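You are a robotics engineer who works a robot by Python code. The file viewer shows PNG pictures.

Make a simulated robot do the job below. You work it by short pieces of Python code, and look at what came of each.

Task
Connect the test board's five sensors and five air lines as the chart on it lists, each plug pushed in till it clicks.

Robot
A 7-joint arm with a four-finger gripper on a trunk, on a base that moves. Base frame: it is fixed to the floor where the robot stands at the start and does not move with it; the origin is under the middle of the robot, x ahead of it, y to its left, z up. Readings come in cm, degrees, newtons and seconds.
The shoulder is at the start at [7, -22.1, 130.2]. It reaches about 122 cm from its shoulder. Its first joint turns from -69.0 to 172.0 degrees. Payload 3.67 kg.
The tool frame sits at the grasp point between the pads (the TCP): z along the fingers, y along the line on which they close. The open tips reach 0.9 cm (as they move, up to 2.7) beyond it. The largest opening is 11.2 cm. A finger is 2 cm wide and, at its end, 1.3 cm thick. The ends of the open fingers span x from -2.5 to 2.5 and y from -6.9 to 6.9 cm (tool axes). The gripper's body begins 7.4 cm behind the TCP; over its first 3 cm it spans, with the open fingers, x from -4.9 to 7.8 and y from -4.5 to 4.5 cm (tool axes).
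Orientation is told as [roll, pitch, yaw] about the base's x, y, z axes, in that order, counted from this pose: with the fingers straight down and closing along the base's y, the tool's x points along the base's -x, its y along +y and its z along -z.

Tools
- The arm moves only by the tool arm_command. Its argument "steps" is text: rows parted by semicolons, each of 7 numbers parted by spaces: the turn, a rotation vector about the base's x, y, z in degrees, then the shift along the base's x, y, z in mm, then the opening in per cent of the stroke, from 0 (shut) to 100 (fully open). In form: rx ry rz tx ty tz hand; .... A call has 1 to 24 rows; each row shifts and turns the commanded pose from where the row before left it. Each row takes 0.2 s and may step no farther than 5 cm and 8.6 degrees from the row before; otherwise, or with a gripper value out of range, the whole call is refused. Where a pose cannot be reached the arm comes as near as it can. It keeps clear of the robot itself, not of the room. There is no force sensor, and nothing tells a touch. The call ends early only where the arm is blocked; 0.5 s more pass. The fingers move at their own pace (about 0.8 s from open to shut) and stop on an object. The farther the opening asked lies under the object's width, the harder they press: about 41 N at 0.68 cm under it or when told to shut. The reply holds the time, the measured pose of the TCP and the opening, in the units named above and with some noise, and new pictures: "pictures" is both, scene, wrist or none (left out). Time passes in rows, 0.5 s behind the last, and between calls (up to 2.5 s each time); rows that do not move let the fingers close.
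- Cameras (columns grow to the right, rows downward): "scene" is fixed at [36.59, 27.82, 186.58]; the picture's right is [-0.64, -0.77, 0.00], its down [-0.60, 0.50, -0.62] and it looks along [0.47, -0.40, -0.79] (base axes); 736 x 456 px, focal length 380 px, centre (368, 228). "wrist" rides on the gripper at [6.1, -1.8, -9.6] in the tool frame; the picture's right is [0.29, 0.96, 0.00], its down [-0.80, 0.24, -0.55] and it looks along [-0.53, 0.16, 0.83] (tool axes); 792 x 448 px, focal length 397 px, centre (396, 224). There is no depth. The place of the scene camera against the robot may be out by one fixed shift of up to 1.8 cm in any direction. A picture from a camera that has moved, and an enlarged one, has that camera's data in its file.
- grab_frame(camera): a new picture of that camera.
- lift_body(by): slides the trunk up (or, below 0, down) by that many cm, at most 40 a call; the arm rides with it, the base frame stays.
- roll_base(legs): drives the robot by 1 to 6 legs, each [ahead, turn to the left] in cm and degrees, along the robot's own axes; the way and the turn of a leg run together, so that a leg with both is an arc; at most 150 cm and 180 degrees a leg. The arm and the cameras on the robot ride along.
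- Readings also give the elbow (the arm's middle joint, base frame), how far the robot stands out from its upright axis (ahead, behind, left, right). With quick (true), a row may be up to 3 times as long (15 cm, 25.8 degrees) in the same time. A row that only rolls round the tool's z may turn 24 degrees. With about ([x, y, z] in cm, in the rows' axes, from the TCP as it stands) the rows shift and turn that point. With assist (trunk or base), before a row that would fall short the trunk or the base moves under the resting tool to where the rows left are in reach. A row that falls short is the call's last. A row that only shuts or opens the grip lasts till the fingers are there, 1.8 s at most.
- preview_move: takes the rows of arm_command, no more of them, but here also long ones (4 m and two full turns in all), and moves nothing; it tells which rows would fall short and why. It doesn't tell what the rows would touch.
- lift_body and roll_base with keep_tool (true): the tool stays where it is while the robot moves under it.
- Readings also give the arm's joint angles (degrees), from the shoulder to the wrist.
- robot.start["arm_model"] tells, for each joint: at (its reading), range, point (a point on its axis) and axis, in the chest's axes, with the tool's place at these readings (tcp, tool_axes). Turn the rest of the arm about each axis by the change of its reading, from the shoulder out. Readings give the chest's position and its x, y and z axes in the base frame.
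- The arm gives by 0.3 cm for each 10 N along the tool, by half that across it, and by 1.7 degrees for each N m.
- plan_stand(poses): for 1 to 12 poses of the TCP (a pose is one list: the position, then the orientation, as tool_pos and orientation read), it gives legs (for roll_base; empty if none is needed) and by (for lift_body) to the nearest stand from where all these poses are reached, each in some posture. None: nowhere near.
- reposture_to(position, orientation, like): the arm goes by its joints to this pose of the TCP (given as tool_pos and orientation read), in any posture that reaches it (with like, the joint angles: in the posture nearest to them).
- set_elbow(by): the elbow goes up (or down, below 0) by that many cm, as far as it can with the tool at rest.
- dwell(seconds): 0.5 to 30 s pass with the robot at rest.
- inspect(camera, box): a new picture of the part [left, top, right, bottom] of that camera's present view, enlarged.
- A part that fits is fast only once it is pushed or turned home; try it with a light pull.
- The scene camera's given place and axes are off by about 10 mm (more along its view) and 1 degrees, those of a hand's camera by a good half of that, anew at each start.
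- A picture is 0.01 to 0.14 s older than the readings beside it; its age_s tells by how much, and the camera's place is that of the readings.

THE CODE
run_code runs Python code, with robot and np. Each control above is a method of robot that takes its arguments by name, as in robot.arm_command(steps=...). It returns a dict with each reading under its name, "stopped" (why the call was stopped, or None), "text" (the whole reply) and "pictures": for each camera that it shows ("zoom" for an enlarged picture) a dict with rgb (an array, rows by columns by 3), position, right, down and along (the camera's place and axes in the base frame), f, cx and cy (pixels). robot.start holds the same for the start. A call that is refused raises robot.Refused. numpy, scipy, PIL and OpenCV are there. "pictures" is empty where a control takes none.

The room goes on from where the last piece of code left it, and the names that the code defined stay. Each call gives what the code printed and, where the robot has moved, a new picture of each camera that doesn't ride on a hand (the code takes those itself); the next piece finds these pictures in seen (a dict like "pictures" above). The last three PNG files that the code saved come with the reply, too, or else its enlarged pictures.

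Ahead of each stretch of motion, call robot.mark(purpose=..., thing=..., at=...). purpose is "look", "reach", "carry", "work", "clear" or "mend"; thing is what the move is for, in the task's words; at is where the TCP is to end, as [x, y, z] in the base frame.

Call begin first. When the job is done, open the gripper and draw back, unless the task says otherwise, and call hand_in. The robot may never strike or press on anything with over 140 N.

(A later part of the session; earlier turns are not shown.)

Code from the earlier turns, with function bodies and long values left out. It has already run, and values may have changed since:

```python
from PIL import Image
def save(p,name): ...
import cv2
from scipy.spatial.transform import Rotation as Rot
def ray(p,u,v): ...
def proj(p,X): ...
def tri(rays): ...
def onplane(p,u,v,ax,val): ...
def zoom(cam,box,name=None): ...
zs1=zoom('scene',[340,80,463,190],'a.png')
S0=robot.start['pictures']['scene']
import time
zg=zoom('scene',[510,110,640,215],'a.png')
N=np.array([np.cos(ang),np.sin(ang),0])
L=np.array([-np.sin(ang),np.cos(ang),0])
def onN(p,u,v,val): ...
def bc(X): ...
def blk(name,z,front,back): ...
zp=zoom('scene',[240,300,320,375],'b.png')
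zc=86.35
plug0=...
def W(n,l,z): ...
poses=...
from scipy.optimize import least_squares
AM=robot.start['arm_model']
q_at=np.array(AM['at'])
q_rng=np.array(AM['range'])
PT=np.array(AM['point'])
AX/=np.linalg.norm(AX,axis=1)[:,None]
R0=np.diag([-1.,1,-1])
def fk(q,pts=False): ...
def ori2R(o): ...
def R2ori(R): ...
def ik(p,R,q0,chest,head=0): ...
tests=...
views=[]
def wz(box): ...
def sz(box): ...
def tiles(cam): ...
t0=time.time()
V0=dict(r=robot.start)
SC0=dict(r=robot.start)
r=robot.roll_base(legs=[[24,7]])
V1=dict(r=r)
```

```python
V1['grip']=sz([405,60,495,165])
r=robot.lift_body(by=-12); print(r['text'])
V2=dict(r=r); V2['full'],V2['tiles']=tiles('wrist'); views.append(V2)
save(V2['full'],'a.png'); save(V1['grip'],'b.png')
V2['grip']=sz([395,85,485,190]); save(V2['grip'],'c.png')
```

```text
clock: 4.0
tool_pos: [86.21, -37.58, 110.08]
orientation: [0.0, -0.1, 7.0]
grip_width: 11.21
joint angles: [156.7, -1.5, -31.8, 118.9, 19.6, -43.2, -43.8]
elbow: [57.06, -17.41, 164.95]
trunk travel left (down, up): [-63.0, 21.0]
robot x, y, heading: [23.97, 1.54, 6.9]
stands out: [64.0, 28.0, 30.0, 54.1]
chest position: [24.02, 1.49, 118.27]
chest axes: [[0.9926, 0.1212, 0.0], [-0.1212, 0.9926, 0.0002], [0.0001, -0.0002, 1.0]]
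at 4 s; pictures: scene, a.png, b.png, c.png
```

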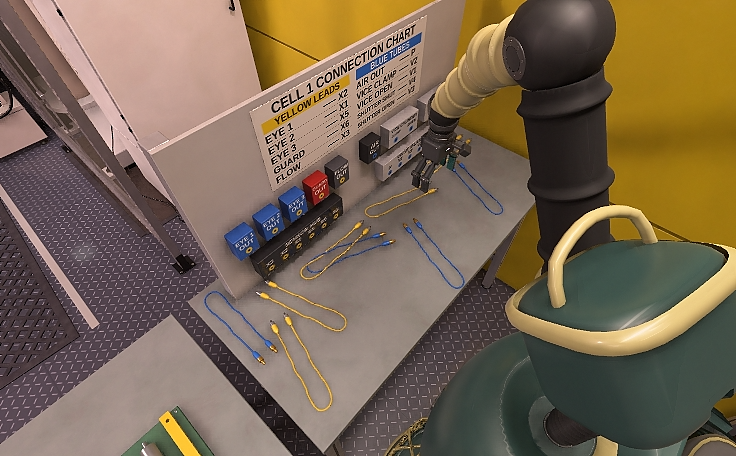

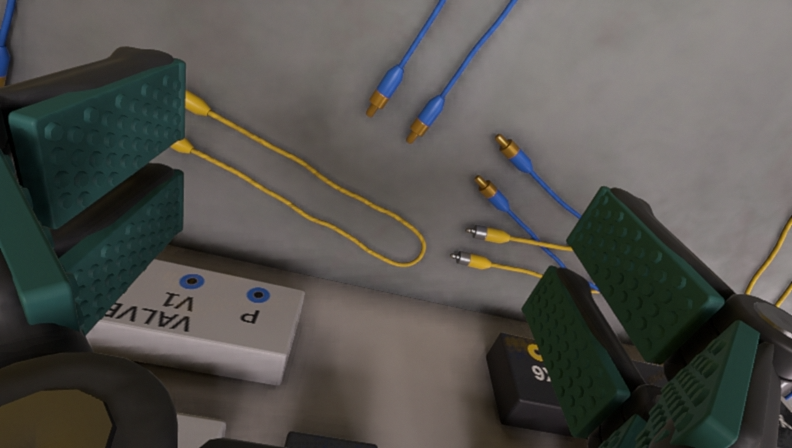

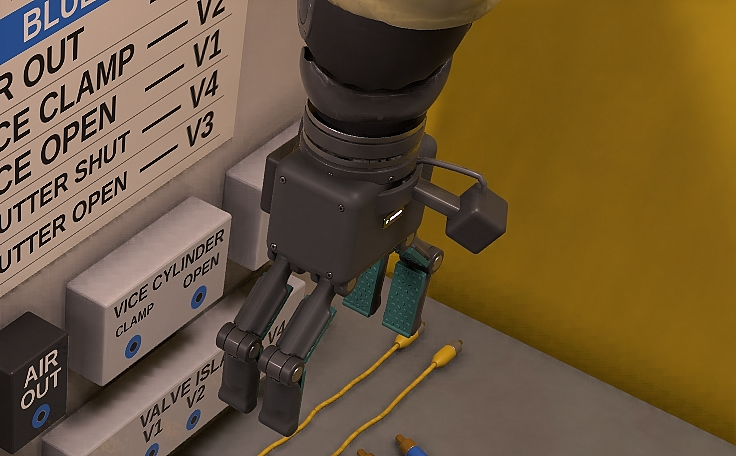

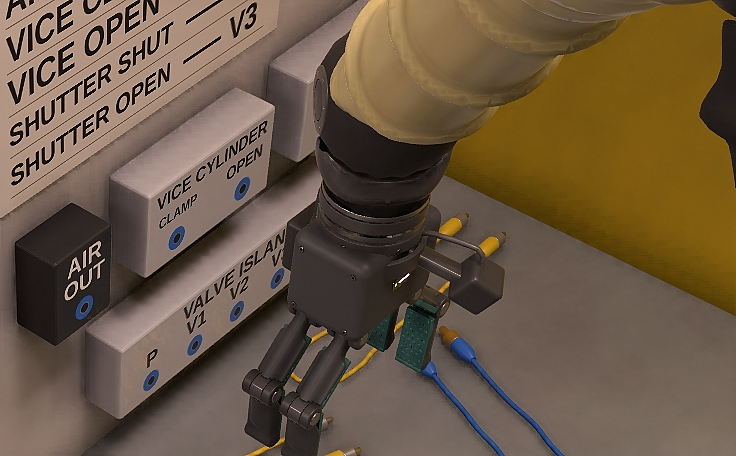

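```python
def camR(p):
    M=np.stack([p['right'],p['down'],p['along']],1); u,s,vt=np.linalg.svd(M); return u@vt
CAL={'wrist':np.zeros(6),'scene':np.zeros(6)}
def fix(p,cam,c=None,extra=None):
    c=CAL[cam] if c is None else c
    R=camR(p); pos=np.array(p['position'])+R@c[:3]; R=R@Rot.from_rotvec(np.radians(c[3:6])).as_matrix()
    if extra is not None:
        pos=pos+extra[:3]; R=Rot.from_rotvec(np.radians(extra[3:])).as_matrix()@R
    q=dict(p); q.update(position=pos,right=R[:,0],down=R[:,1],along=R[:,2]); return q
def cmask(rgb,col):
    h=cv2.cvtColor(rgb,cv2.COLOR_RGB2HSV).astype(int)
    if col=='y': return (h[...,0]>=15)&(h[...,0]<=35)&(h[...,1]>130)&(h[...,2]>70)
    return (h[...,0]>=100)&(h[...,0]<=125)&(h[...,1]>90)&(h[...,2]>50)
def score(rgb,col):
    f=cv2.GaussianBlur(rgb.astype(np.float32),(0,0),0.8)
    return (f[...,0]+f[...,1])/2-f[...,2] if col=='y' else f[...,2]-f[...,0]
def best_tile(V,cam,X):
    best=None
    for t in V['tiles']:
        q=fix(t,cam)
        if (X-q['position'])@q['along']<=0: continue
        uv=proj(q,X); H,Wd=t['rgb'].shape[:2]
        m=min(uv[0],Wd-uv[0],uv[1],H-uv[1])
        if best is None or m>best[0]: best=(m,t,uv)
    return best
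def ring(t,uv,rad,col,search):
    # returns centre of the coloured ring near uv (sub-pixel), fit error, axes
    rgb=t['rgb']; H,Wd=rgb.shape[:2]; R=int(rad*1.5+search)
    x0,y0=max(0,int(uv[0])-R),max(0,int(uv[1])-R); sub=rgb[y0:int(uv[1])+R,x0:int(uv[0])+R]
    if sub.size==0 or min(sub.shape[:2])<5: return None
    m=cmask(sub,col).astype(np.uint8); m=cv2.morphologyEx(m,cv2.MORPH_OPEN,np.ones((2,2),np.uint8))
    n,lab,st,cen=cv2.connectedComponentsWithStats(m); best=None
    for i in range(1,n):
        if not(0.5*rad**2<st[i,4]<3.6*rad**2): continue
        d=np.linalg.norm(cen[i]+[x0,y0]-uv)
        if d<search+rad*.5 and (best is None or d<best[0]): best=(d,i)
    if best is None: return None
    mk=(lab==best[1]).astype(np.uint8); s=score(sub,col)
    out=(cv2.dilate(mk,np.ones((11,11),np.uint8))>0)&~(cv2.dilate(cv2.fillConvexPoly(mk.copy(),cv2.convexHull(cv2.findNonZero(mk)),1),np.ones((7,7),np.uint8))>0)
    if out.sum()==0: return None
    thr=(np.percentile(s[mk>0],65)+np.median(s[out]))/2
    up=cv2.resize(s,None,fx=4,fy=4,interpolation=cv2.INTER_CUBIC); near=cv2.resize(cv2.dilate(mk,np.ones((7,7),np.uint8)),None,fx=4,fy=4,interpolation=cv2.INTER_NEAREST)
    cs,_=cv2.findContours(((up>thr)&(near>0)).astype(np.uint8),cv2.RETR_EXTERNAL,cv2.CHAIN_APPROX_NONE)
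    if not cs: return None
    c=max(cs,key=len).reshape(-1,2).astype(np.float32)
    if len(c)<20: return None
    (cx,cy),(a,b),an=cv2.fitEllipse(c); Rr=Rot.from_euler('z',an,degrees=True).as_matrix()[:2,:2]
    e=np.linalg.norm(((c-[cx,cy])@Rr)/[a/2,b/2],axis=1)-1
    return np.array([(cx+.5)/4+x0,(cy+.5)/4+y0]),float(e.std()),(a/8,b/8)
SOCK={}
for k,l in {'X1':-1.6,'X2':-6.75,'X3':-11.9,'X4':-17.1,'X5':-22.25,'X6':-27.4,'P':-54.4,'V1':-60,'V2':-65.5,'V3':-71.1,'V4':-76.7}.items(): SOCK[k]=W(100.8,l,94.0)
for k,l in {'EYE1':2.3,'EYE2':-6.2,'EYE3':-14.7,'GUARD':-23.2,'FLOW':-31.7,'AIR':-46.2,'CLAMP':-56.5,'OPEN':-64.4,'SHUT':-75.2,'SOPEN':-83}.items(): SOCK[k]=W(100.8,l,106.8)
COL={k:('y' if k[0]=='X' or k in('EYE1','EYE2','EYE3','GUARD','FLOW') else 'b') for k in SOCK}
def tofull(t,full,uv): return np.array([(uv[0]-t['cx'])/t['f']*full['f']+full['cx'],(uv[1]-t['cy'])/t['f']*full['f']+full['cy']])
def find_rings(V,cam,tol=1.8,verbose=True,emax=0.045):
    obs={}
    for k,X in SOCK.items():
        b=best_tile(V,cam,X)
        if b is None or b[0]<8: continue
        q=fix(b[1],cam); sc=q['f']/((X-q['position'])@q['along'])
        res=ring(b[1],b[2],0.95*sc,COL[k],tol*sc)
        if res is None: continue
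        if verbose: print(k,tofull(b[1],V['full'],res[0]),round(res[1],3),np.array(res[2])/sc)
        if res[1]<emax: obs[k]=tofull(b[1],V['full'],res[0])
    return obs
print('scene'); SC0['obs']=find_rings(SC0,'scene')
for V in views:
    print('view'); V['obs']=find_rings(V,'wrist')
```

```text
scene
X1 [271.87 267.71] 0.014 [0.51 0.98]
X2 [285.71 256.57] 0.014 [0.5 1. ]
X3 [299.13 245.78] 0.013 [0.5  0.97]
X4 [311.88 235.48] 0.018 [0.5  0.97]
X5 [324.23 225.61] 0.023 [0.49 0.95]
X6 [336.01 216.02] 0.017 [0.48 0.97]
EYE1 [249.19 250.17] 0.009 [0.57 0.98]
EYE2 [275.16 230.64] 0.01 [0.57 0.96]
EYE3 [299.22 212.54] 0.011 [0.55 0.95]
GUARD [321.61 195.65] 0.019 [0.54 0.98]
FLOW [342.32 180.15] 0.013 [0.52 0.96]
AIR [374.68 155.76] 0.017 [0.51 0.99]
CLAMP [395.95 139.82] 0.018 [0.49 1.01]
view
X4 [560.21 416.73] 0.036 [0.71 1.13]
X5 [529.83 413.71] 0.006 [0.75 1.11]
X6 [498.87 410.6 ] 0.006 [0.78 1.07]
P [332.59 394.01] 0.006 [0.85 0.97]
V1 [296.27 390.39] 0.005 [0.84 0.99]
V2 [259.57 386.71] 0.005 [0.8  1.02]
V3 [222.21 382.98] 0.005 [0.78 1.07]
V4 [184.27 379.2 ] 0.006 [0.75 1.11]
view
X6 [507.95 273.41] 0.006 [0.51 1.  ]
P [289.24 222.02] 0.006 [0.53 0.99]
V1 [238.59 210.07] 0.006 [0.52 1.02]
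V2 [188.48 197.85] 0.253 [0.49 0.77]
EYE3 [655.35 382.36] 0.286 [0.39 0.9 ]
FLOW [500.78 353.92] 0.003 [0.64 1.04]
AIR [349.23 323.25] 0.004 [0.73 0.97]
CLAMP [227.54 298.65] 0.003 [0.69 1.04]
view
X6 [534.7  351.97] 0.288 [0.48 0.95]
P [258.33 295.24] 0.005 [0.68 1.  ]
V1 [191.83 281.61] 0.005 [0.65 1.06]
at 4 s; pictures: none, as the robot has not moved
```

```python
from scipy.spatial import cKDTree
SH=dict(R=0.78,Lc=1.45,Lt=1.0,r3=0.38)   # ref point = collar/colour boundary on the axis
def dirv(yaw,pit=0): 
    y,p=np.radians([yaw,pit]); return np.array([np.cos(y)*np.cos(p),np.sin(y)*np.cos(p),np.sin(p)])
TH=np.linspace(0,2*np.pi,72,endpoint=False)
def circ(C,a,r):
    u=np.cross(a,[0,0,1.]); 
    if np.linalg.norm(u)<1e-3: u=np.array([1.,0,0])
    u/=np.linalg.norm(u); v=np.cross(a,u); nr=np.outer(np.cos(TH),u)+np.outer(np.sin(TH),v); return C+r*nr,nr
from scipy.spatial import ConvexHull
def outline(q,C,a,sh=SH):
    c1,n1=circ(C,a,sh['R']); c2,_=circ(C-a*sh['Lc'],a,sh['R']); c3,_=circ(C-a*(sh['Lc']+sh['Lt']),a,sh['r3'])
    P=proj(q,np.vstack([c1,c2,c3])); h=ConvexHull(P).vertices; segs=[]
    for i,j in zip(h,np.roll(h,-1)):
        if i<72 and j<72: continue
        segs.append((P[i],P[j]))
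    vis=((q['position']-c1)*n1).sum(1)>0
    for i in range(72):
        if vis[i] or vis[(i+1)%72]: segs.append((P[i],P[(i+1)%72]))
    return np.array(segs)
def segdist(pts,segs):
    A=segs[:,0][None]; D=(segs[:,1]-segs[:,0])[None]; P=pts[:,None]
    t=np.clip(((P-A)*D).sum(-1)/((D*D).sum(-1)+1e-9),0,1); return np.linalg.norm(P-A-t[...,None]*D,axis=-1).min(1)
def plug_contour(q,C,a,col,tol=1.5):
    rgb=q['rgb']; mid=C-a*1.0; uv=proj(q,mid); sc=q['f']/((mid-q['position'])@q['along'])
    R=int(sc*(2.6+tol)); x0,y0=max(0,int(uv[0])-R),max(0,int(uv[1])-R); sub=rgb[y0:max(0,int(uv[1])+R),x0:max(0,int(uv[0])+R)]
    if sub.size==0 or min(sub.shape[:2])<8: return None
    m=cmask(sub,col).astype(np.uint8); m=cv2.morphologyEx(m,cv2.MORPH_CLOSE,cv2.getStructuringElement(cv2.MORPH_ELLIPSE,(3,3)))
    cs,_=cv2.findContours(m,cv2.RETR_EXTERNAL,cv2.CHAIN_APPROX_NONE)
    for c in cs:
        pass
    k=max(3,int(sc*0.75))|1; mo=cv2.morphologyEx(m,cv2.MORPH_OPEN,cv2.getStructuringElement(cv2.MORPH_ELLIPSE,(k,k)))
    n,lab,st,cen=cv2.connectedComponentsWithStats(mo); best=None
    for i in range(1,n):
        d=np.linalg.norm(cen[i]+[x0,y0]-uv)
        if st[i,4]>0.9*sc*sc and d<(tol+.4)*sc and (best is None or d<best[0]): best=(d,i)
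    if best is None: return None
    mk=(lab==best[1]).astype(np.uint8); s=score(sub,col); kk=max(3,int(sc*0.5))|1
    near=cv2.dilate(mk,cv2.getStructuringElement(cv2.MORPH_ELLIPSE,(kk,kk)))
    out=(cv2.dilate(near,np.ones((7,7),np.uint8))>0)&(near==0)
    thr=0.42*np.percentile(s[mk>0],50)+0.58*np.median(s[out])
    up=cv2.resize(s,None,fx=3,fy=3,interpolation=cv2.INTER_CUBIC); nu=cv2.resize(near,None,fx=3,fy=3,interpolation=cv2.INTER_NEAREST)
    cs,_=cv2.findContours(((up>thr)&(nu>0)).astype(np.uint8),cv2.RETR_EXTERNAL,cv2.CHAIN_APPROX_NONE)
    c=max(cs,key=len).reshape(-1,2); ne=cv2.erode(nu,np.ones((3,3),np.uint8)); c=c[ne[c[:,1],c[:,0]]>0]
    if len(c)<20: return None
    c=c[::max(1,len(c)//150)]
    return (c+.5)/3+[x0,y0], cen[best[1]]+[x0+.5,y0+.5], sc
def fit_plug(q,C,yaw,col,tol=1.5,shape=False,pit=0):
    res=plug_contour(q,C,dirv(yaw,pit),col,tol)
    if res is None: return None
    pts,cen,sc=res; z=C[2]
    M=onplane(q,*cen,2,z)+dirv(yaw)*1.0
    def f(x):
        sh=dict(R=x[3],Lc=x[4],Lt=x[5],r3=x[6]) if shape else dict(SH,R=x[3])
        return np.r_[segdist(pts,outline(q,np.array([x[0],x[1],z]),dirv(x[2],pit),sh))/sc,(x[3]-SH['R'])*0.5]
    x0=[M[0],M[1],yaw,SH['R']]+([SH['Lc'],SH['Lt'],SH['r3']] if shape else [])
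    s=least_squares(f,x0,loss='soft_l1',f_scale=0.04,x_scale=[1,1,30,1]+([1,1,1] if shape else []),diff_step=None)
    return dict(C=np.array([s.x[0],s.x[1],z]),yaw=s.x[2],err=float(np.median(np.abs(s.fun))),x=s.x,pts=pts,q=q,sc=sc,pit=pit)
def draw_fit(F,size=260):
    q=F['q']; uv=proj(q,F['C']-dirv(F['yaw'])*0.2); R=F['sc']*3.4; k=size/(2*R)
    M=np.array([[k,0,size/2-k*(uv[0]-.5)-.5],[0,k,size/2-k*(uv[1]-.5)-.5]]); im=cv2.warpAffine(q['rgb'],M,(size,size),flags=cv2.INTER_CUBIC)
    T=lambda P:tuple(np.round(((np.array(P)-uv)*k+size/2-.5)*16).astype(int).tolist())
    a=dirv(F['yaw'],F['pit'])
    for A,B in outline(q,F['C'],a): cv2.line(im,T(A),T(B),(255,0,0),1,cv2.LINE_AA,4)
    for s_,r_ in ((1.2,SH['R']),(2.4,0.05)):
        P=proj(q,circ(F['C']+a*s_,a,r_)[0])
        for i in range(0,72,2): cv2.line(im,T(P[i]),T(P[i+1]),(0,255,0),1,cv2.LINE_AA,4)
    return im
def sheet(ims,name,cols=4):
    while len(ims)%cols: ims.append(np.zeros_like(ims[0]))
    Image.fromarray(np.vstack([np.hstack(ims[i:i+cols]) for i in range(0,len(ims),cols)])).save(name)
PL={}
for k,(a,b) in plug0.items():
    A=onplane(S0,*a,2,zc);B=onplane(S0,*b,2,zc); d=A-B; yaw=np.degrees(np.arctan2(d[1],d[0]))
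    PL[k]=dict(C=A-dirv(yaw)*2.2,yaw=yaw,col=k[0].lower())
ims=[]
for k in ['B3a','B3b','B2a','B2b','Y3a','Y3b']:
    P=PL[k]; b=best_tile(V2,'wrist',P['C']); F=fit_plug(fix(b[1],'wrist'),P['C'],P['yaw'],P['col'],tol=2.5,shape=True)
    print(k,F and (F['x'],F['err'])); 
    if F: ims.append(draw_fit(F))
for k in ['B1a','Y2a']:
    P=PL[k]; F=fit_plug(fix(zp,'scene'),P['C'],P['yaw'],P['col'],shape=True); print(k,F['x'],F['err']); ims.append(draw_fit(F))
sheet(ims,'a.png')
```

```text
B3a (array([ 90.13, -33.3 , -10.23,   0.67,   1.7 ,   1.03,   0.18]), 0.005297092313061754)
B3b (array([ 89.32, -37.42, -10.6 ,   0.67,   1.71,   1.31,   0.04]), 0.004454538910212659)
B2a (array([  93.88,  -24.29, -112.57,    0.66,    1.7 ,    1.52,    0.01]), 0.006186547217146902)
B2b (array([  89.54,  -24.67, -110.5 ,    0.67,    1.7 ,    1.45,    0.05]), 0.0052095563579602315)
Y3a (array([101.95, -22.31, -81.97,   0.67,   1.73,   1.47,   0.02]), 0.005671858065568849)
Y3b (array([ 98.28, -22.45, -78.84,   0.67,   1.79,   1.29,   0.1 ]), 0.005886814681383131)
B1a [  81.99   27.37 -170.77    0.67    1.67    1.47   -0.  ] 0.005211369875176459
Y2a [87.32 19.73 -6.71  0.68  1.67  1.25  0.14] 0.005314828823305315
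at 4 s; pictures: a.png
```

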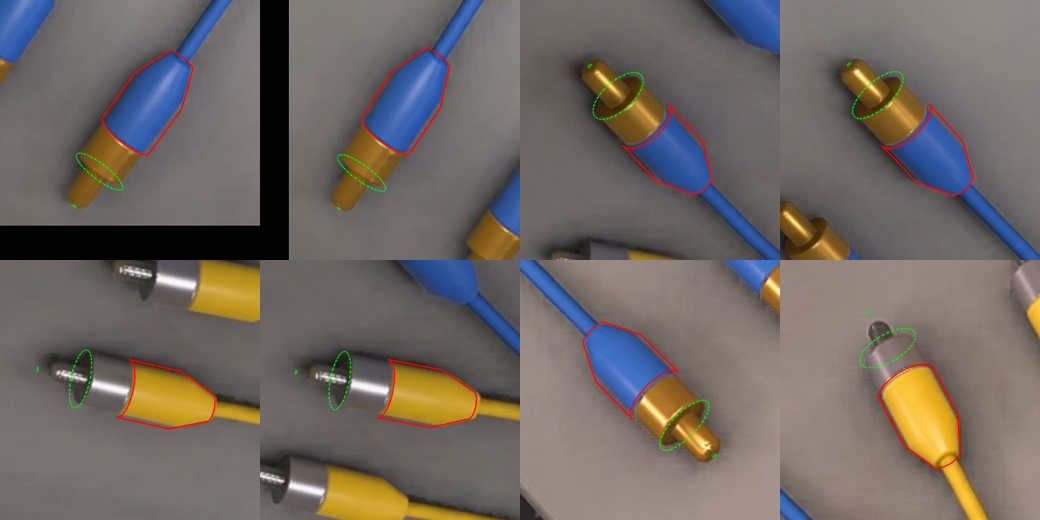

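```python
SH.update(R=0.67,Lc=1.7,Lt=0.85,r3=0.27)
def find_plugs(V,cam,keys,tol=2.0,verbose=True):
    obs={}; ims=[]
    for k in keys:
        P=PL[k]; b=best_tile(V,cam,P['C'])
        if b is None or b[0]<15: continue
        q=fix(b[1],cam)
        try: F=fit_plug(q,P['C'],P['yaw'],P['col'],tol=tol)
        except Exception as e: F=None
        if F is None: continue
        ok=F['err']<0.02 and abs(F['x'][3]-SH['R'])<0.06 and abs(F['yaw']-P['yaw'])<15
        if verbose: print(k,F['x'],round(F['err'],3),ok)
        if ok:
            obs[k]=tofull(b[1],V['full'],proj(q,F['C']-dirv(F['yaw'])*0.9)); ims.append(draw_fit(F,150)); V.setdefault('fits',{})[k]=F
    return obs,ims
allims=[]
o,ims=find_plugs(SC0,'scene',list(PL),tol=1.5); SC0['obs'].update(o); allims+=ims
for k in PL:
    if k in SC0['fits']: PL[k]['C']=SC0['fits'][k]['C'].copy(); PL[k]['yaw']=SC0['fits'][k]['yaw']
for V in views:
    print('view'); o,ims=find_plugs(V,'wrist',list(PL),tol=2.2); V['obs'].update(o); allims+=ims
sheet(allims,'a.png',8)
```

```text
Y1a [99.71 13.47 24.6   0.68] 0.014 True
Y1b [97.83 17.22 25.5   0.69] 0.076 False
Y2a [87.32 19.74 -6.46  0.69] 0.011 True
Y2b [86.84 15.58 -6.6   0.7 ] 0.01 True
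B1a [  82.02   27.4  -171.07    0.66] 0.009 True
B1b [  82.68   23.27 -171.04    0.66] 0.007 True
Y3a [100.26 -21.87 -81.9    0.68] 0.012 True
Y3b [ 96.67 -22.06 -78.67   0.68] 0.016 True
B2a [  92.43  -23.81 -111.69    0.66] 0.013 True
B2b [  88.14  -24.19 -109.24    0.67] 0.01 True
B3a [ 88.69 -32.87 -10.69   0.67] 0.014 True
B3b [ 87.94 -36.99 -10.67   0.67] 0.014 True
Y4a [  99.24  -53.15 -101.19    0.68] 0.015 True
Y4b [  95.16  -52.36 -100.99    0.67] 0.014 True
B4a [ 99.2  -66.29 -12.11   0.65] 0.015 True
B4b [ 98.28 -70.38 -12.37   0.64] 0.02 False
Y5a [109.6  -83.   -83.25   0.7 ] 0.018 True
Y5b [105.47 -83.56 -83.42   0.7 ] 0.021 False
view
Y1b [100.33  17.46  14.83   0.38] 0.039 False
Y3a [ 99.1  -22.02 -76.98   0.66] 0.02 True
Y3b [ 99.1  -22.02 -76.97   0.66] 0.019 True
B2a [  94.6   -23.96 -111.68    0.65] 0.01 True
B2b [  90.16  -24.34 -109.42    0.66] 0.012 True
B3a [ 90.64 -33.09 -10.15   0.65] 0.009 True
B3b [ 89.8  -37.26 -10.23   0.66] 0.008 True
Y4a [ 101.18  -53.73 -100.66    0.66] 0.012 True
Y4b [  96.98  -52.87 -100.64    0.66] 0.011 True
B4a [100.88 -66.97 -13.14   0.66] 0.01 True
B4b [ 99.87 -71.05 -13.18   0.67] 0.011 True
view
Y2a [89.04 20.01 -5.22  0.65] 0.016 True
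Y2b [88.52 15.75 -5.15  0.66] 0.01 True
Y3a [101.79 -22.29 -81.81   0.67] 0.008 True
Y3b [ 98.13 -22.4  -78.1    0.67] 0.012 True
B2a [  93.78  -24.26 -112.73    0.65] 0.009 True
B2b [  89.45  -24.62 -110.35    0.66] 0.007 True
B3a [ 90.05 -33.27 -10.52   0.67] 0.006 True
B3b [ 89.25 -37.38 -10.6    0.67] 0.005 True
Y4a [ 100.38  -53.61 -101.73    0.67] 0.006 True
Y4b [  96.27  -52.77 -101.64    0.67] 0.006 True
B4a [100.26 -66.67 -13.25   0.67] 0.009 True
B4b [ 99.33 -70.71 -14.43   0.66] 0.021 False
view
Y3a [101.96 -22.27 -81.36   0.67] 0.011 True
Y3b [ 98.29 -22.38 -77.81   0.67] 0.016 True
B2a [  93.9   -24.27 -112.4     0.65] 0.01 True
B2b [  89.55  -24.65 -110.31    0.66] 0.01 True
B3a [ 90.12 -33.3  -10.33   0.67] 0.005 True
B3b [ 89.32 -37.42 -10.67   0.67] 0.005 True
Y4a [100.96 -52.64 -83.57   0.46] 0.072 False
Y4b [  96.23  -52.47 -107.22    0.59] 0.063 False
at 4 s; pictures: a.png
```

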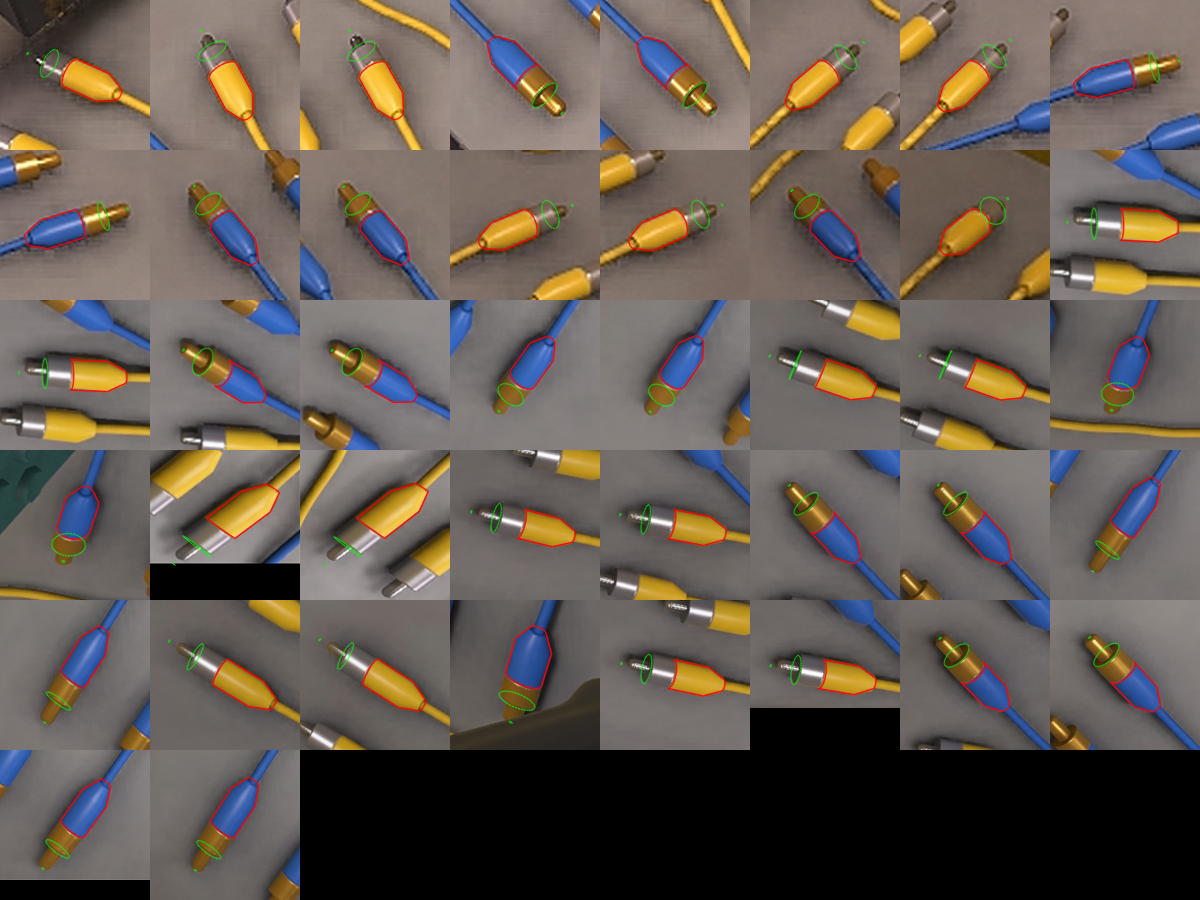

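```python
V0['obs'].pop('Y3a',None); V0['obs'].pop('X4',None)
for k,uv in {'P':(321,384),'V1':(363,350),'V2':(403,318),'V3':(441.5,287),'V4':(479,256.5),'OPEN':(408,201),'SHUT':(488.5,140),'SOPEN':(543,99.5)}.items():
    res=ring(zs1,np.array(uv,float),10,'b',4); print(k,res); SC0['obs'][k]=tofull(zs1,S0,res[0])
LOW=[k for k in SOCK if k[0]=='X' or k in('P','V1','V2','V3','V4')]; UP=[k for k in SOCK if k not in LOW]
PTS={k:SOCK[k].copy() for k in SOCK}
for k in PL: PTS[k]=PL[k]['C']-dirv(PL[k]['yaw'])*0.9
G=dict(ang=7.45,n0=100.8,zlo=94.,zup=107.,zp=86.35)
EXTRA=[]  # functions of the wrist calibration giving extra residuals
from scipy.sparse import lil_matrix
def BA(verbose=True):
    global N,L
    allv=[('scene',SC0)]+[('wrist',V) for V in views]
    keys=[k for k in PTS if any(k in V['obs'] for _,V in allv)]
    x0=np.r_[CAL['wrist'],CAL['scene'],[G[k] for k in('ang','n0','zlo','zup','zp')],np.concatenate([PTS[k] for k in keys]),np.concatenate([V.get('d',np.zeros(6)) for V in views])]
    ki={k:i for i,k in enumerate(keys)}; o=17+3*len(keys)
    isS=np.array([k in SOCK for k in keys]); isL=np.array([k in LOW for k in keys])
    def f(x,rep=False):
        P=x[17:o].reshape(-1,3); D=x[o:].reshape(-1,6); a=np.radians(x[12]); n=np.array([np.cos(a),np.sin(a),0])
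        res=[x[:3]/0.5,x[3:6]/0.6,x[6:9]/1.5,x[9:12]/1.0,(D[:,:3]/0.04).ravel(),(D[:,3:]/0.06).ravel()]
        res+=[(P[isS]@n-x[13])/0.02,(P[isL,2]-x[14])/0.02,(P[isS&~isL,2]-x[15])/0.02,(P[~isS,2]-x[16])/0.04]
        for j,(cam,V) in enumerate(allv):
            ks=[k for k in V['obs'] if k in ki]
            if not ks: continue
            q=fix(V['full'],cam,x[:6] if cam=='wrist' else x[6:12],None if cam=='scene' else D[j-1])
            e=proj(q,P[[ki[k] for k in ks]])-np.array([V['obs'][k] for k in ks])
            sg=np.array([(0.15 if cam=='scene' else 0.25) if k in SOCK else (0.25 if cam=='scene' else 0.5) for k in ks])
            res.append((e/sg[:,None]).ravel())
            if rep: print(cam,j-1,'rms',round(float(np.sqrt((e**2).mean())),2),{k:v.round(1).tolist() for k,v in zip(ks,e) if np.abs(v).max()>0.8}, '' if cam=='scene' else D[j-1])
        for g in EXTRA: res.append(g(x[:6]))
        return np.concatenate(res)
    s=least_squares(f,x0,loss='soft_l1',f_scale=2.0,x_scale='jac',max_nfev=40); x=s.x
    sd=np.sqrt(np.diag(np.linalg.pinv(s.jac.T@s.jac)))
    CAL['wrist']=x[:6].copy(); CAL['scene']=x[6:12].copy()
    for i,k in enumerate(('ang','n0','zlo','zup','zp')): G[k]=x[12+i]
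    for k in keys:
        PTS[k]=x[17+3*ki[k]:20+3*ki[k]].copy()
        if k in SOCK: SOCK[k]=PTS[k].copy()
    for j,V in enumerate(views): V['d']=x[o+6*j:o+6*j+6].copy()
    a=np.radians(G['ang']); N=np.array([np.cos(a),np.sin(a),0]); L=np.array([-np.sin(a),np.cos(a),0])
    if verbose: f(x,True)
    print('wrist',x[:6],sd[:6]); print('scene',x[6:12],sd[6:12]); print({k:round(float(v),2) for k,v in G.items()},sd[12:17])
BA()
print({k:round(float(bc(v)[1]),2) for k,v in SOCK.items()})
save(wz([0,30,220,240]),'a.png'); save(wz([500,170,760,448]),'b.png')
```

```text
P (array([320.51, 383.87]), 0.013715837983672135, (5.2419915199279785, 11.508962631225586))
V1 (array([362.19, 350.08]), 0.0897715423230928, (4.935845851898193, 11.471508026123047))
V2 (array([402.4 , 317.71]), 0.07755341267732056, (4.729311466217041, 11.25441837310791))
V3 (array([441.1 , 286.58]), 0.08251398385929028, (4.487471580505371, 11.131734848022461))
V4 None
Traceback (most recent call last):
  File "code18", line 4, in <module>
    res=ring(zs1,np.array(uv,float),10,'b',4); print(k,res); SC0['obs'][k]=tofull(zs1,S0,res[0])
                                                                                         ~~~^^^
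TypeError: 'NoneType' object is not subscriptable
at 4 s; pictures: none, as the robot has not moved
```

```python
def cmask(rgb,col):
    h=cv2.cvtColor(rgb,cv2.COLOR_RGB2HSV).astype(int)
    if col=='y': return (h[...,0]>=15)&(h[...,0]<=35)&(h[...,1]>130)&(h[...,2]>70)
    return (h[...,0]>=100)&(h[...,0]<=130)&(h[...,1]>55)&(h[...,2]>45)
for k,uv in {'P':(321,384),'V1':(363,350),'V2':(403,318),'V3':(441.5,287),'V4':(479,256.5),'OPEN':(408,201),'SHUT':(488.5,140),'SOPEN':(543,99.5)}.items():
    res=ring(zs1,np.array(uv,float),9,'b',5); print(k,res); SC0['obs'][k]=tofull(zs1,S0,res[0] if res is not None and res[1]<0.05 else np.array(uv)+[-0.3,0])
LOW=[k for k in SOCK if k[0]=='X' or k in('P','V1','V2','V3','V4')]; UP=[k for k in SOCK if k not in LOW]
PTS={k:SOCK[k].copy() for k in SOCK}
for k in PL: PTS[k]=PL[k]['C']-dirv(PL[k]['yaw'])*0.9
G=dict(ang=7.45,n0=100.8,zlo=94.,zup=107.,zp=86.35)
EXTRA=[]
def BA(verbose=True):
    global N,L
    allv=[('scene',SC0)]+[('wrist',V) for V in views]
    keys=[k for k in PTS if any(k in V['obs'] for _,V in allv)]
    x0=np.r_[CAL['wrist'],CAL['scene'],[G[k] for k in('ang','n0','zlo','zup','zp')],np.concatenate([PTS[k] for k in keys]),np.concatenate([V.get('d',np.zeros(6)) for V in views])]
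    ki={k:i for i,k in enumerate(keys)}; o=17+3*len(keys)
    isS=np.array([k in SOCK for k in keys]); isL=np.array([k in LOW for k in keys])
    def f(x,rep=False):
        P=x[17:o].reshape(-1,3); D=x[o:].reshape(-1,6); a=np.radians(x[12]); n=np.array([np.cos(a),np.sin(a),0])
        res=[x[:3]/0.5,x[3:6]/0.6,x[6:9]/1.5,x[9:12]/1.0,(D[:,:3]/0.04).ravel(),(D[:,3:]/0.06).ravel()]
        res+=[(P[isS]@n-x[13])/0.02,(P[isL,2]-x[14])/0.02,(P[isS&~isL,2]-x[15])/0.02,(P[~isS,2]-x[16])/0.04]
        for j,(cam,V) in enumerate(allv):
            ks=[k for k in V['obs'] if k in ki]
            if not ks: continue
            q=fix(V['full'],cam,x[:6] if cam=='wrist' else x[6:12],None if cam=='scene' else D[j-1])
            e=proj(q,P[[ki[k] for k in ks]])-np.array([V['obs'][k] for k in ks])
            sg=np.array([(0.15 if cam=='scene' else 0.25) if k in SOCK else (0.25 if cam=='scene' else 0.5) for k in ks])
            res.append((e/sg[:,None]).ravel())
            if rep: print(cam,j-1,'rms',round(float(np.sqrt((e**2).mean())),2),{k:v.round(1).tolist() for k,v in zip(ks,e) if np.abs(v).max()>0.8}, '' if cam=='scene' else D[j-1])
        for g in EXTRA: res.append(g(x[:6]))
        return np.concatenate(res)
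    s=least_squares(f,x0,loss='soft_l1',f_scale=2.0,x_scale='jac',max_nfev=40); x=s.x
    sd=np.sqrt(np.diag(np.linalg.pinv(s.jac.T@s.jac)))
    CAL['wrist']=x[:6].copy(); CAL['scene']=x[6:12].copy()
    for i,k in enumerate(('ang','n0','zlo','zup','zp')): G[k]=x[12+i]
    for k in keys:
        PTS[k]=x[17+3*ki[k]:20+3*ki[k]].copy()
        if k in SOCK: SOCK[k]=PTS[k].copy()
    for j,V in enumerate(views): V['d']=x[o+6*j:o+6*j+6].copy()
    a=np.radians(G['ang']); N=np.array([np.cos(a),np.sin(a),0]); L=np.array([-np.sin(a),np.cos(a),0])
    if verbose: f(x,True)
    print('wrist',x[:6],sd[:6]); print('scene',x[6:12],sd[6:12]); print({k:round(float(v),2) for k,v in G.items()},sd[12:17])
BA()
print({k:round(float(bc(v)[1]),2) for k,v in SOCK.items()})
fa=wz([0,30,220,240]); fb=wz([500,170,760,400]); fc=wz([0,140,220,350]); save(fa,'a.png'); save(fb,'b.png'); save(fc,'c.png')
```

```text
P (array([320.51, 383.86]), 0.01361967040968915, (5.284188747406006, 11.59265422821045))
V1 (array([362.31, 350.16]), 0.015185111471460564, (5.161806106567383, 11.406390190124512))
V2 (array([402.49, 317.77]), 0.013578225124102748, (4.889321804046631, 11.198713302612305))
V3 (array([441.17, 286.67]), 0.01773619749568464, (4.724404335021973, 11.120597839355469))
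V4 (array([478.56, 256.57]), 0.018972776782052305, (4.572045803070068, 11.130637168884277))
OPEN (array([407.55, 200.86]), 0.013039294062363179, (5.5626373291015625, 12.44621467590332))
SHUT (array([488.02, 140.48]), 0.014780932080528953, (5.171159267425537, 12.051982879638672))
SOPEN (array([542.8,  99. ]), 0.08754350596061033, (4.711402893066406, 12.117311477661133))
scene -1 rms 0.05 {} 
wrist 0 rms 0.07 {} [-0.   -0.   -0.02 -0.01  0.04  0.  ]
wrist 1 rms 0.09 {} [ 0.05  0.02  0.01  0.03 -0.09 -0.01]
wrist 2 rms 0.1 {} [-0.04 -0.01  0.01 -0.02  0.04  0.01]
wrist [-0.01  0.03 -0.04  0.82 -0.22 -0.13] [0.47 0.48 0.48 0.14 0.13 0.18]
scene [ 0.14 -0.3   0.74  0.32 -0.05  0.5 ] [0.49 0.49 0.51 0.14 0.18 0.18]
{'ang': 7.76, 'n0': 100.72, 'zlo': 94.0, 'zup': 106.96, 'zp': 86.24} [0.23 0.45 0.5  0.49 0.5 ]
{'X1': -3.01, 'X2': -8.17, 'X3': -13.4, 'X4': -18.58, 'X5': -23.8, 'X6': -28.99, 'P': -55.77, 'V1': -61.38, 'V2': -66.98, 'V3': -72.58, 'V4': -78.19, 'EYE1': 1.0, 'EYE2': -7.48, 'EYE3': -15.98, 'GUARD': -24.5, 'FLOW': -32.95, 'AIR': -47.47, 'CLAMP': -57.99, 'OPEN': -65.97, 'SHUT': -76.96, 'SOPEN': -84.94}
at 4 s; pictures: a.png, b.png, c.png
```

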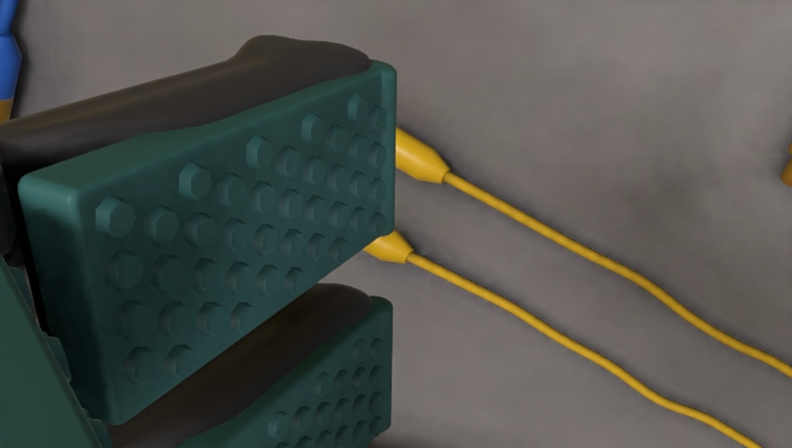

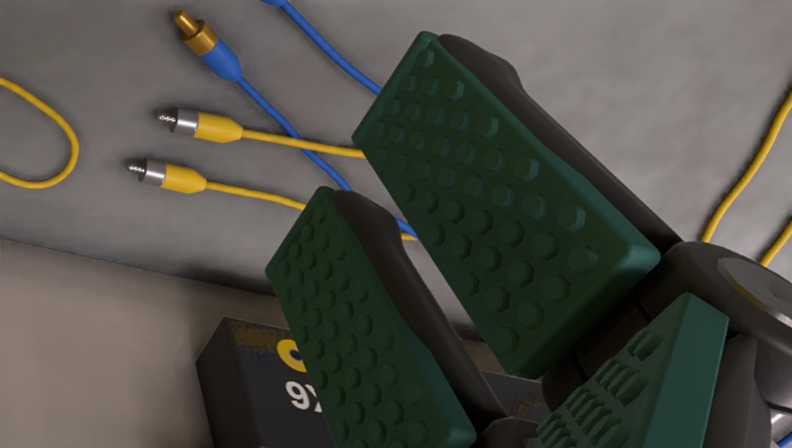

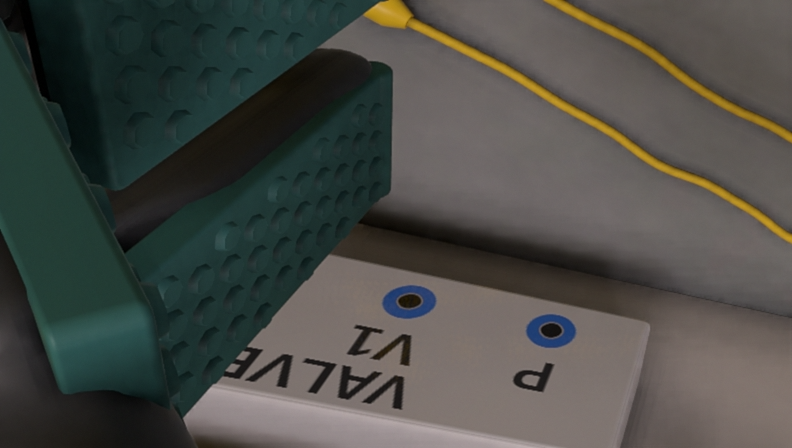

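```python
# nominal camera pose in the tool frame, from the readings
Ts=[];Rs=[]
for V in views:
    Rt=ori2R(V['r']['orientation']); Ts.append(Rt.T@(V['full']['position']-np.array(V['r']['tool_pos']))); Rs.append(Rt.T@camR(V['full']))
print(np.array(Ts)); CT=np.mean(Ts,0); CR=Rot.from_matrix(Rs).mean().as_matrix(); print(CR.round(4).tolist())
def intool(p,c=None):
    q=dict(p); q.update(position=CT,right=CR[:,0],down=CR[:,1],along=CR[:,2]); return fix(q,'wrist',c)
pc=[(fa,397,62,2.5,-1),(fa,394,234,.5,-1),(fc,392,64,-.5,-1),(fc,390,197,-2.5,-1),(fb,420,29,2.5,1),(fb,350,141,.5,1),(fb,318,185,-.5,1),(fb,264,271,-2.5,1)]
for p,u,v,x,s in pc: print(x,s,onplane(intool(p),u,v,1,s*5.6))
for p,u,v,s in [(fa,78,197,-1),(fa,120,424,-1),(fb,632,262,1),(fb,527,383,1)]: print('base',onplane(intool(p),u,v,1,s*5.6))
def f(x):
    c=np.r_[x[:3],CAL['wrist'][3:]]
    return np.concatenate([proj(intool(p,c),[np.sign(xx)*(x[3] if abs(xx)>1 else x[4]),s*5.6,0.9])-[u,v] for p,u,v,xx,s in pc])
s=least_squares(f,[0,0,0,2.5,.5]); print(s.x,s.fun, 'tool-frame shift',CR@s.x[:3])
```

```text
[[ 6.04 -1.79 -9.54]
 [ 6.24 -1.84 -9.43]
 [ 6.04 -1.89 -9.54]]
[[0.2873, -0.7973, -0.5308], [0.9578, 0.2396, 0.1586], [0.0007, -0.554, 0.8325]]
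2.5 -1 [ 3.32 -5.6  -0.81]
0.5 -1 [ 1.5  -5.6  -0.83]
-0.5 -1 [ 0.72 -5.6  -0.87]
-2.5 -1 [-1.15 -5.6  -0.88]
2.5 1 [2.59 5.6  1.18]
0.5 1 [0.42 5.6  1.12]
-0.5 1 [-0.64  5.6   1.2 ]
-2.5 1 [-2.78  5.6   1.15]
base [ 3.33 -5.6  -4.86]
base [ 1.73 -5.6  -4.88]
base [ 2.55  5.6  -3.84]
base [ 0.76  5.6  -3.97]
[0.4  0.17 0.65 2.54 0.47] [-1.9   2.29 -0.77  1.7   0.52  2.83  1.13 -2.38  2.36 -3.25 -1.29 -1.89  1.79 -1.38 -1.39  0.63] tool-frame shift [-0.37  0.53  0.45]
at 4 s; pictures: none, as the robot has not moved
```

```python
cpad=s.x[:3].copy()
EXTRA[:]=[lambda c:(c[:3]-cpad)/0.1]
BA(False)
def scene_in_tool(p,r):
    q=fix(p,'scene'); Rt=ori2R(r['orientation']); t=np.array(r['tool_pos'])
    q.update(position=Rt.T@(q['position']-t),right=Rt.T@q['right'],down=Rt.T@q['down'],along=Rt.T@q['along']); return q
gs=[scene_in_tool(zg,robot.start),scene_in_tool(V1['grip'],V1['r']),scene_in_tool(V2['grip'],V2['r'])]
def boxedges(lo,hi):
    c=np.array([[x,y,z] for x in(lo[0],hi[0]) for y in(lo[1],hi[1]) for z in(lo[2],hi[2])])
    return [(c[i],c[j]) for i in range(8) for j in range(i+1,8) if (c[i]!=c[j]).sum()==1]
def overlay(q,edges,col=(255,0,0),im=None):
    im=q['rgb'].copy() if im is None else im
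    for A,B in edges:
        a,b=[tuple(np.round((proj(q,P)-.5)*16).astype(int).tolist()) for P in (A,B)]; cv2.line(im,a,b,col,1,cv2.LINE_AA,4)
    return im
print('box top',tri([ray(gs[0],279,121),ray(gs[1],266,155),ray(gs[2],285,219)]))
print('box bot',tri([ray(gs[0],252,177),ray(gs[1],261,208),ray(gs[2],282,265)]))
for p,uv in ((gs[0],(279,121)),(gs[0],(252,177)),(gs[1],(266,155)),(gs[1],(261,208))): print(onplane(p,*uv,0,-4.9))
for i,nm in enumerate('ab'):
    E=boxedges((-4.9,-2,-13.5),(-3,2,-9))+boxedges((-3,-4.3,-14),(3,4.3,-7.6))+boxedges((-2.5,5.6,-3.6),(-.5,6.9,.9))+boxedges((.5,5.6,-3.6),(2.5,6.9,.9))+boxedges((.5,-5.6,-3.6),(2.5,-6.9,.9))
    Image.fromarray(overlay(gs[i],E)).save(nm+'.png')
print({k:bc(v).round(1).tolist() for k,v in PTS.items() if k in PL})
```

```text
wrist [ 0.39  0.16  0.62  0.84 -0.16 -0.21] [0.1  0.1  0.1  0.14 0.11 0.16]
scene [-0.29  0.08  1.12  0.3  -0.12  0.42] [0.37 0.27 0.34 0.14 0.17 0.17]
{'ang': 7.85, 'n0': 100.96, 'zlo': 93.55, 'zup': 106.51, 'zp': 85.81} [0.2  0.22 0.16 0.13 0.16]
box top (array([ -4.95,   1.43, -11.87]), [0.05475585706662382, 0.12250424042821334, 0.15005885812225586])
box bot (array([-5.09,  0.99, -8.08]), [0.05914740491408579, 0.01698054178124337, 0.06328549497679675])
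[ -4.9    1.39 -11.87]
[-4.9   1.49 -8.39]
[ -4.9    1.44 -11.76]
[-4.9   1.25 -8.29]
{'Y1a': [101.2, -1.1, 85.8], 'Y1b': [98.5, 3.3, 86.4], 'Y2a': [89.7, 7.4, 85.8], 'Y2b': [88.6, 3.3, 85.8], 'B1a': [87.3, 15.5, 85.8], 'B1b': [87.4, 11.3, 85.8], 'Y3a': [97.5, -35.0, 85.8], 'Y3b': [93.9, -34.6, 85.8], 'B2a': [89.9, -35.9, 85.8], 'B2b': [85.6, -35.7, 85.8], 'B3a': [83.7, -44.8, 85.8], 'B3b': [82.4, -48.8, 85.8], 'Y4a': [92.4, -65.8, 85.8], 'Y4b': [88.4, -64.4, 85.8], 'B4a': [89.4, -79.3, 85.8], 'B4b': [87.8, -83.3, 85.8], 'Y5a': [98.2, -96.9, 85.8], 'Y5b': [93.5, -94.9, 86.4]}
at 4 s; pictures: a.png, b.png
```

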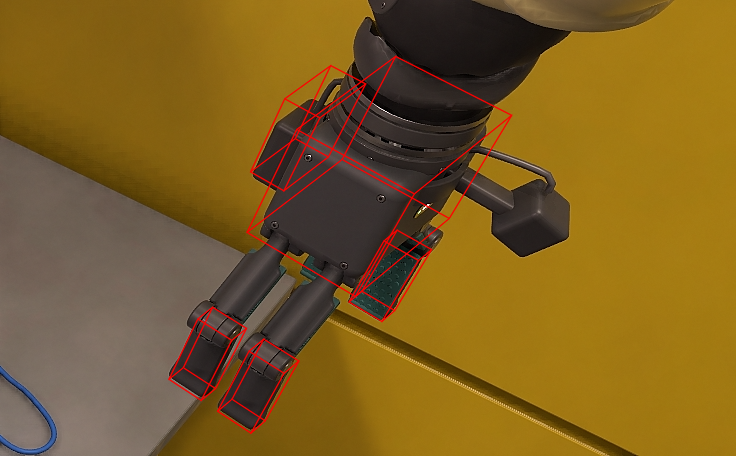

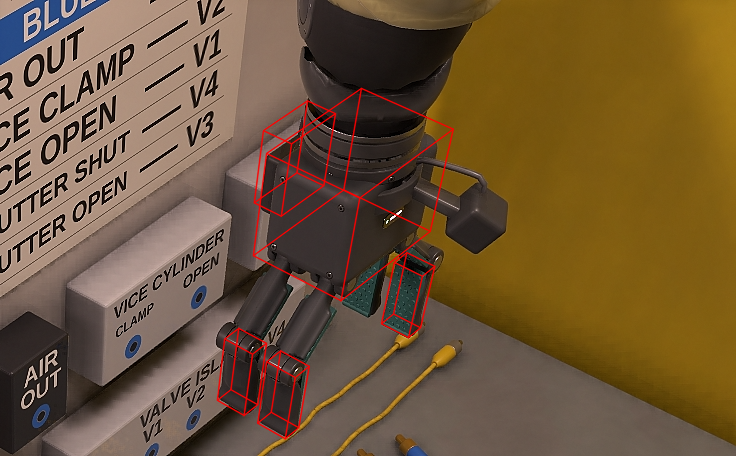

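```python
CMD=dict(p=np.array([86.2,-37.58,110.1]),yaw=7.0,tilt=0.05,roll=0.0,g=100.0)
def Rof(yaw,tilt,roll=0): return Rot.from_euler('xyz',[roll,-tilt,yaw],degrees=True).as_matrix()@R0
def vec(c): return np.r_[c['p'],c['yaw'],c['tilt'],c['roll'],c['g']]
def gp(w): return 100*w/11.2
def plan(wps,vmax=4.2,wmax=8.2,acc=0.5,r=4.0,minrows=1):
    # wps: list of dicts (missing keys carry over); corners are rounded, speed eases in and out
    P=[vec(CMD)]; cur=dict(CMD); rad=[0]
    for w in wps:
        cur.update({k:v for k,v in w.items() if k!='r'}); P.append(vec(cur)); rad.append(w.get('r',r))
    P=np.array(P)
    def met(d): d=np.atleast_2d(d); return np.maximum(np.linalg.norm(d[:,:3],axis=1)/vmax,np.linalg.norm(d[:,3:6],axis=1)/wmax)
    pts=[P[0]]
    for i in range(1,len(P)):
        if i<len(P)-1:
            la,lb=np.linalg.norm(P[i,:3]-P[i-1,:3])+1e-6,np.linalg.norm(P[i+1,:3]-P[i,:3])+1e-6
            fa_=min(rad[i]/la,0.5 if i>1 else 0.75); fb_=min(rad[i]/lb,0.5 if i<len(P)-2 else 0.75)
            A=P[i]+(P[i-1]-P[i])*fa_; B=P[i]+(P[i+1]-P[i])*fb_
            pts+=list(np.linspace(pts[-1],A,12)[1:]); pts+=[(1-t)**2*A+2*t*(1-t)*P[i]+t*t*B for t in np.linspace(0,1,16)[1:]]
        else: pts+=list(np.linspace(pts[-1],P[i],12)[1:])
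    pts=np.array(pts); s=np.r_[0,np.cumsum(met(np.diff(pts,axis=0))+1e-9)]; S=s[-1]
    n=max(minrows,1)
    while True:
        k=np.arange(n); v=np.minimum(1,np.minimum((k+.7)*acc,(n-1-k+.5)*acc))
        if v.sum()>=S: break
        n+=1
    ss=np.cumsum(v)/v.sum()*S
    return np.stack([np.interp(ss,s,pts[:,j]) for j in range(7)],1)
def rows(T):
    prev=vec(CMD); out=[]
    for t in T:
        rv=np.degrees(Rot.from_matrix(Rof(*t[3:6])@Rof(*prev[3:6]).T).as_rotvec()); d=(t[:3]-prev[:3])*10
        out.append(' '.join('%.3f'%x for x in (*rv,*d,min(100,max(0,t[6]))))); prev=t
    return out
LOG=[]
def setcmd(t): CMD.update(p=t[:3].copy(),yaw=t[3],tilt=t[4],roll=t[5],g=t[6])
def run(T,quiet=False):
    global last
    T=np.array(T); n=len(T); parts=np.array_split(np.arange(n),-(-n//24))
    for idx in parts:
        r=robot.arm_command(steps='; '.join(rows(T[idx])),pictures='none'); last=r; setcmd(T[idx[-1]])
        e=np.array(r['tool_pos'])-CMD['p']; er=np.degrees(Rot.from_matrix(ori2R(r['orientation'])@Rof(CMD['yaw'],CMD['tilt'],CMD['roll']).T).as_rotvec())
        LOG.append((r,vec(CMD)))
        if not quiet or r['stopped']: print('t',r['clock'],'rows',len(idx),'at',bc(np.array(r['tool_pos'])),'err',bc(e),'rot',bc(er),'w',r['grip_width'],'q',r['joint angles'],r['stopped'] or '')
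        if r['stopped']: print(r['text']); raise RuntimeError('stopped')
    return r
def preview(T):
    T=np.array(T); 
    if len(T)>24: T=T[np.round(np.linspace(0,len(T)-1,24)).astype(int)]
    r=robot.preview_move(steps='; '.join(rows(T))); print(len(T),r['text']); return r
def mark(purpose,thing,at): robot.mark(purpose=purpose,thing=thing,at=[round(float(v),1) for v in at])
for k in PL:
    if k in SC0['obs'] or k in V0['obs']:
        ys=[V['fits'][k]['yaw'] for V in views[1:] if k in V['obs']]
        if ys: PL[k]['yaw']=float(np.mean(ys))
        PL[k]['C']=PTS[k]+dirv(PL[k]['yaw'])*0.9
ZT=2.7
def grasp_pose(C,yaw,tilt=3.5,back=0.7,clear=0.05,ztab=None):
    # front edge of the front pads lies 'back' behind the collar/colour line; rear pad corner 'clear' above the table
    ztab=G['zp']-0.68 if ztab is None else ztab
    th=np.radians(tilt); a=dirv(yaw)
    z=ztab+clear+ZT*np.cos(th)+2.5*np.sin(th)
    h=z-C[2]; s_=(2.5+back)/np.cos(th)+h*np.tan(th)
    p=C-a*s_; p[2]=z; return p
P=PL['Y4a']; g=grasp_pose(P['C'],P['yaw']); print(P,g,bc(g))
T=plan([dict(p=g+[0,0,7],yaw=P['yaw'],tilt=3.5,g=gp(3.0))]); r=preview(T); print(r.keys())
```

```text
{'C': array([100.3 , -53.46,  85.81]), 'yaw': -101.72832115200295, 'col': 'y'} [100.98 -50.19  88.03] [ 93.18 -63.51  88.03]
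16 every row is in reach
dict_keys(['stopped', 'text', 'every row is in reach', 'pictures'])
at 4 s; pictures: scene
```

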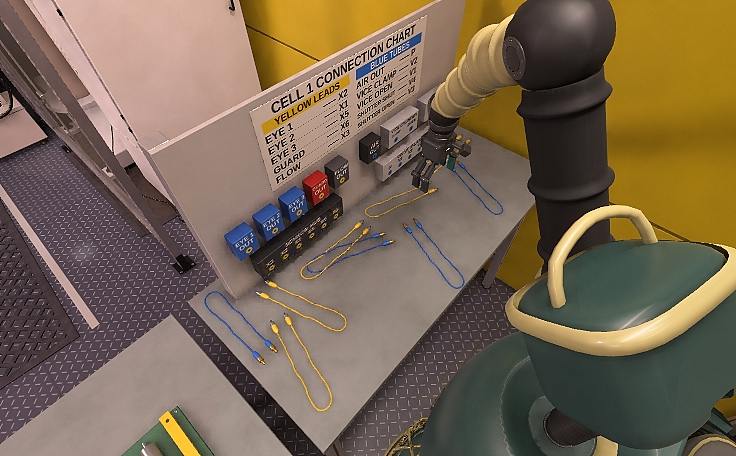

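```python
mark('reach','yellow lead plug',g)
r=run(T)
V3=dict(r=r); V3['full'],V3['tiles']=tiles('wrist'); save(V3['full'],'a.png')
q=fix(S0,'scene'); uv=proj(q,np.array(r['tool_pos'])+[0,0,3]); V3['grip']=sz([uv[0]-55,uv[1]-45,uv[0]+55,uv[1]+40]); save(V3['grip'],'b.png')
save(wz([280,100,520,340]),'c.png')
```

```text
t 8.8 rows 16 at [ 93.2  -63.56  94.97] err [ 0.02 -0.05 -0.06] rot [0.16 0.15 0.02] w 2.98 q [120.3, -2.7, -50.1, 93.8, 52.5, -53.0, 41.6]
at 9 s; pictures: scene, a.png, b.png, c.png
```

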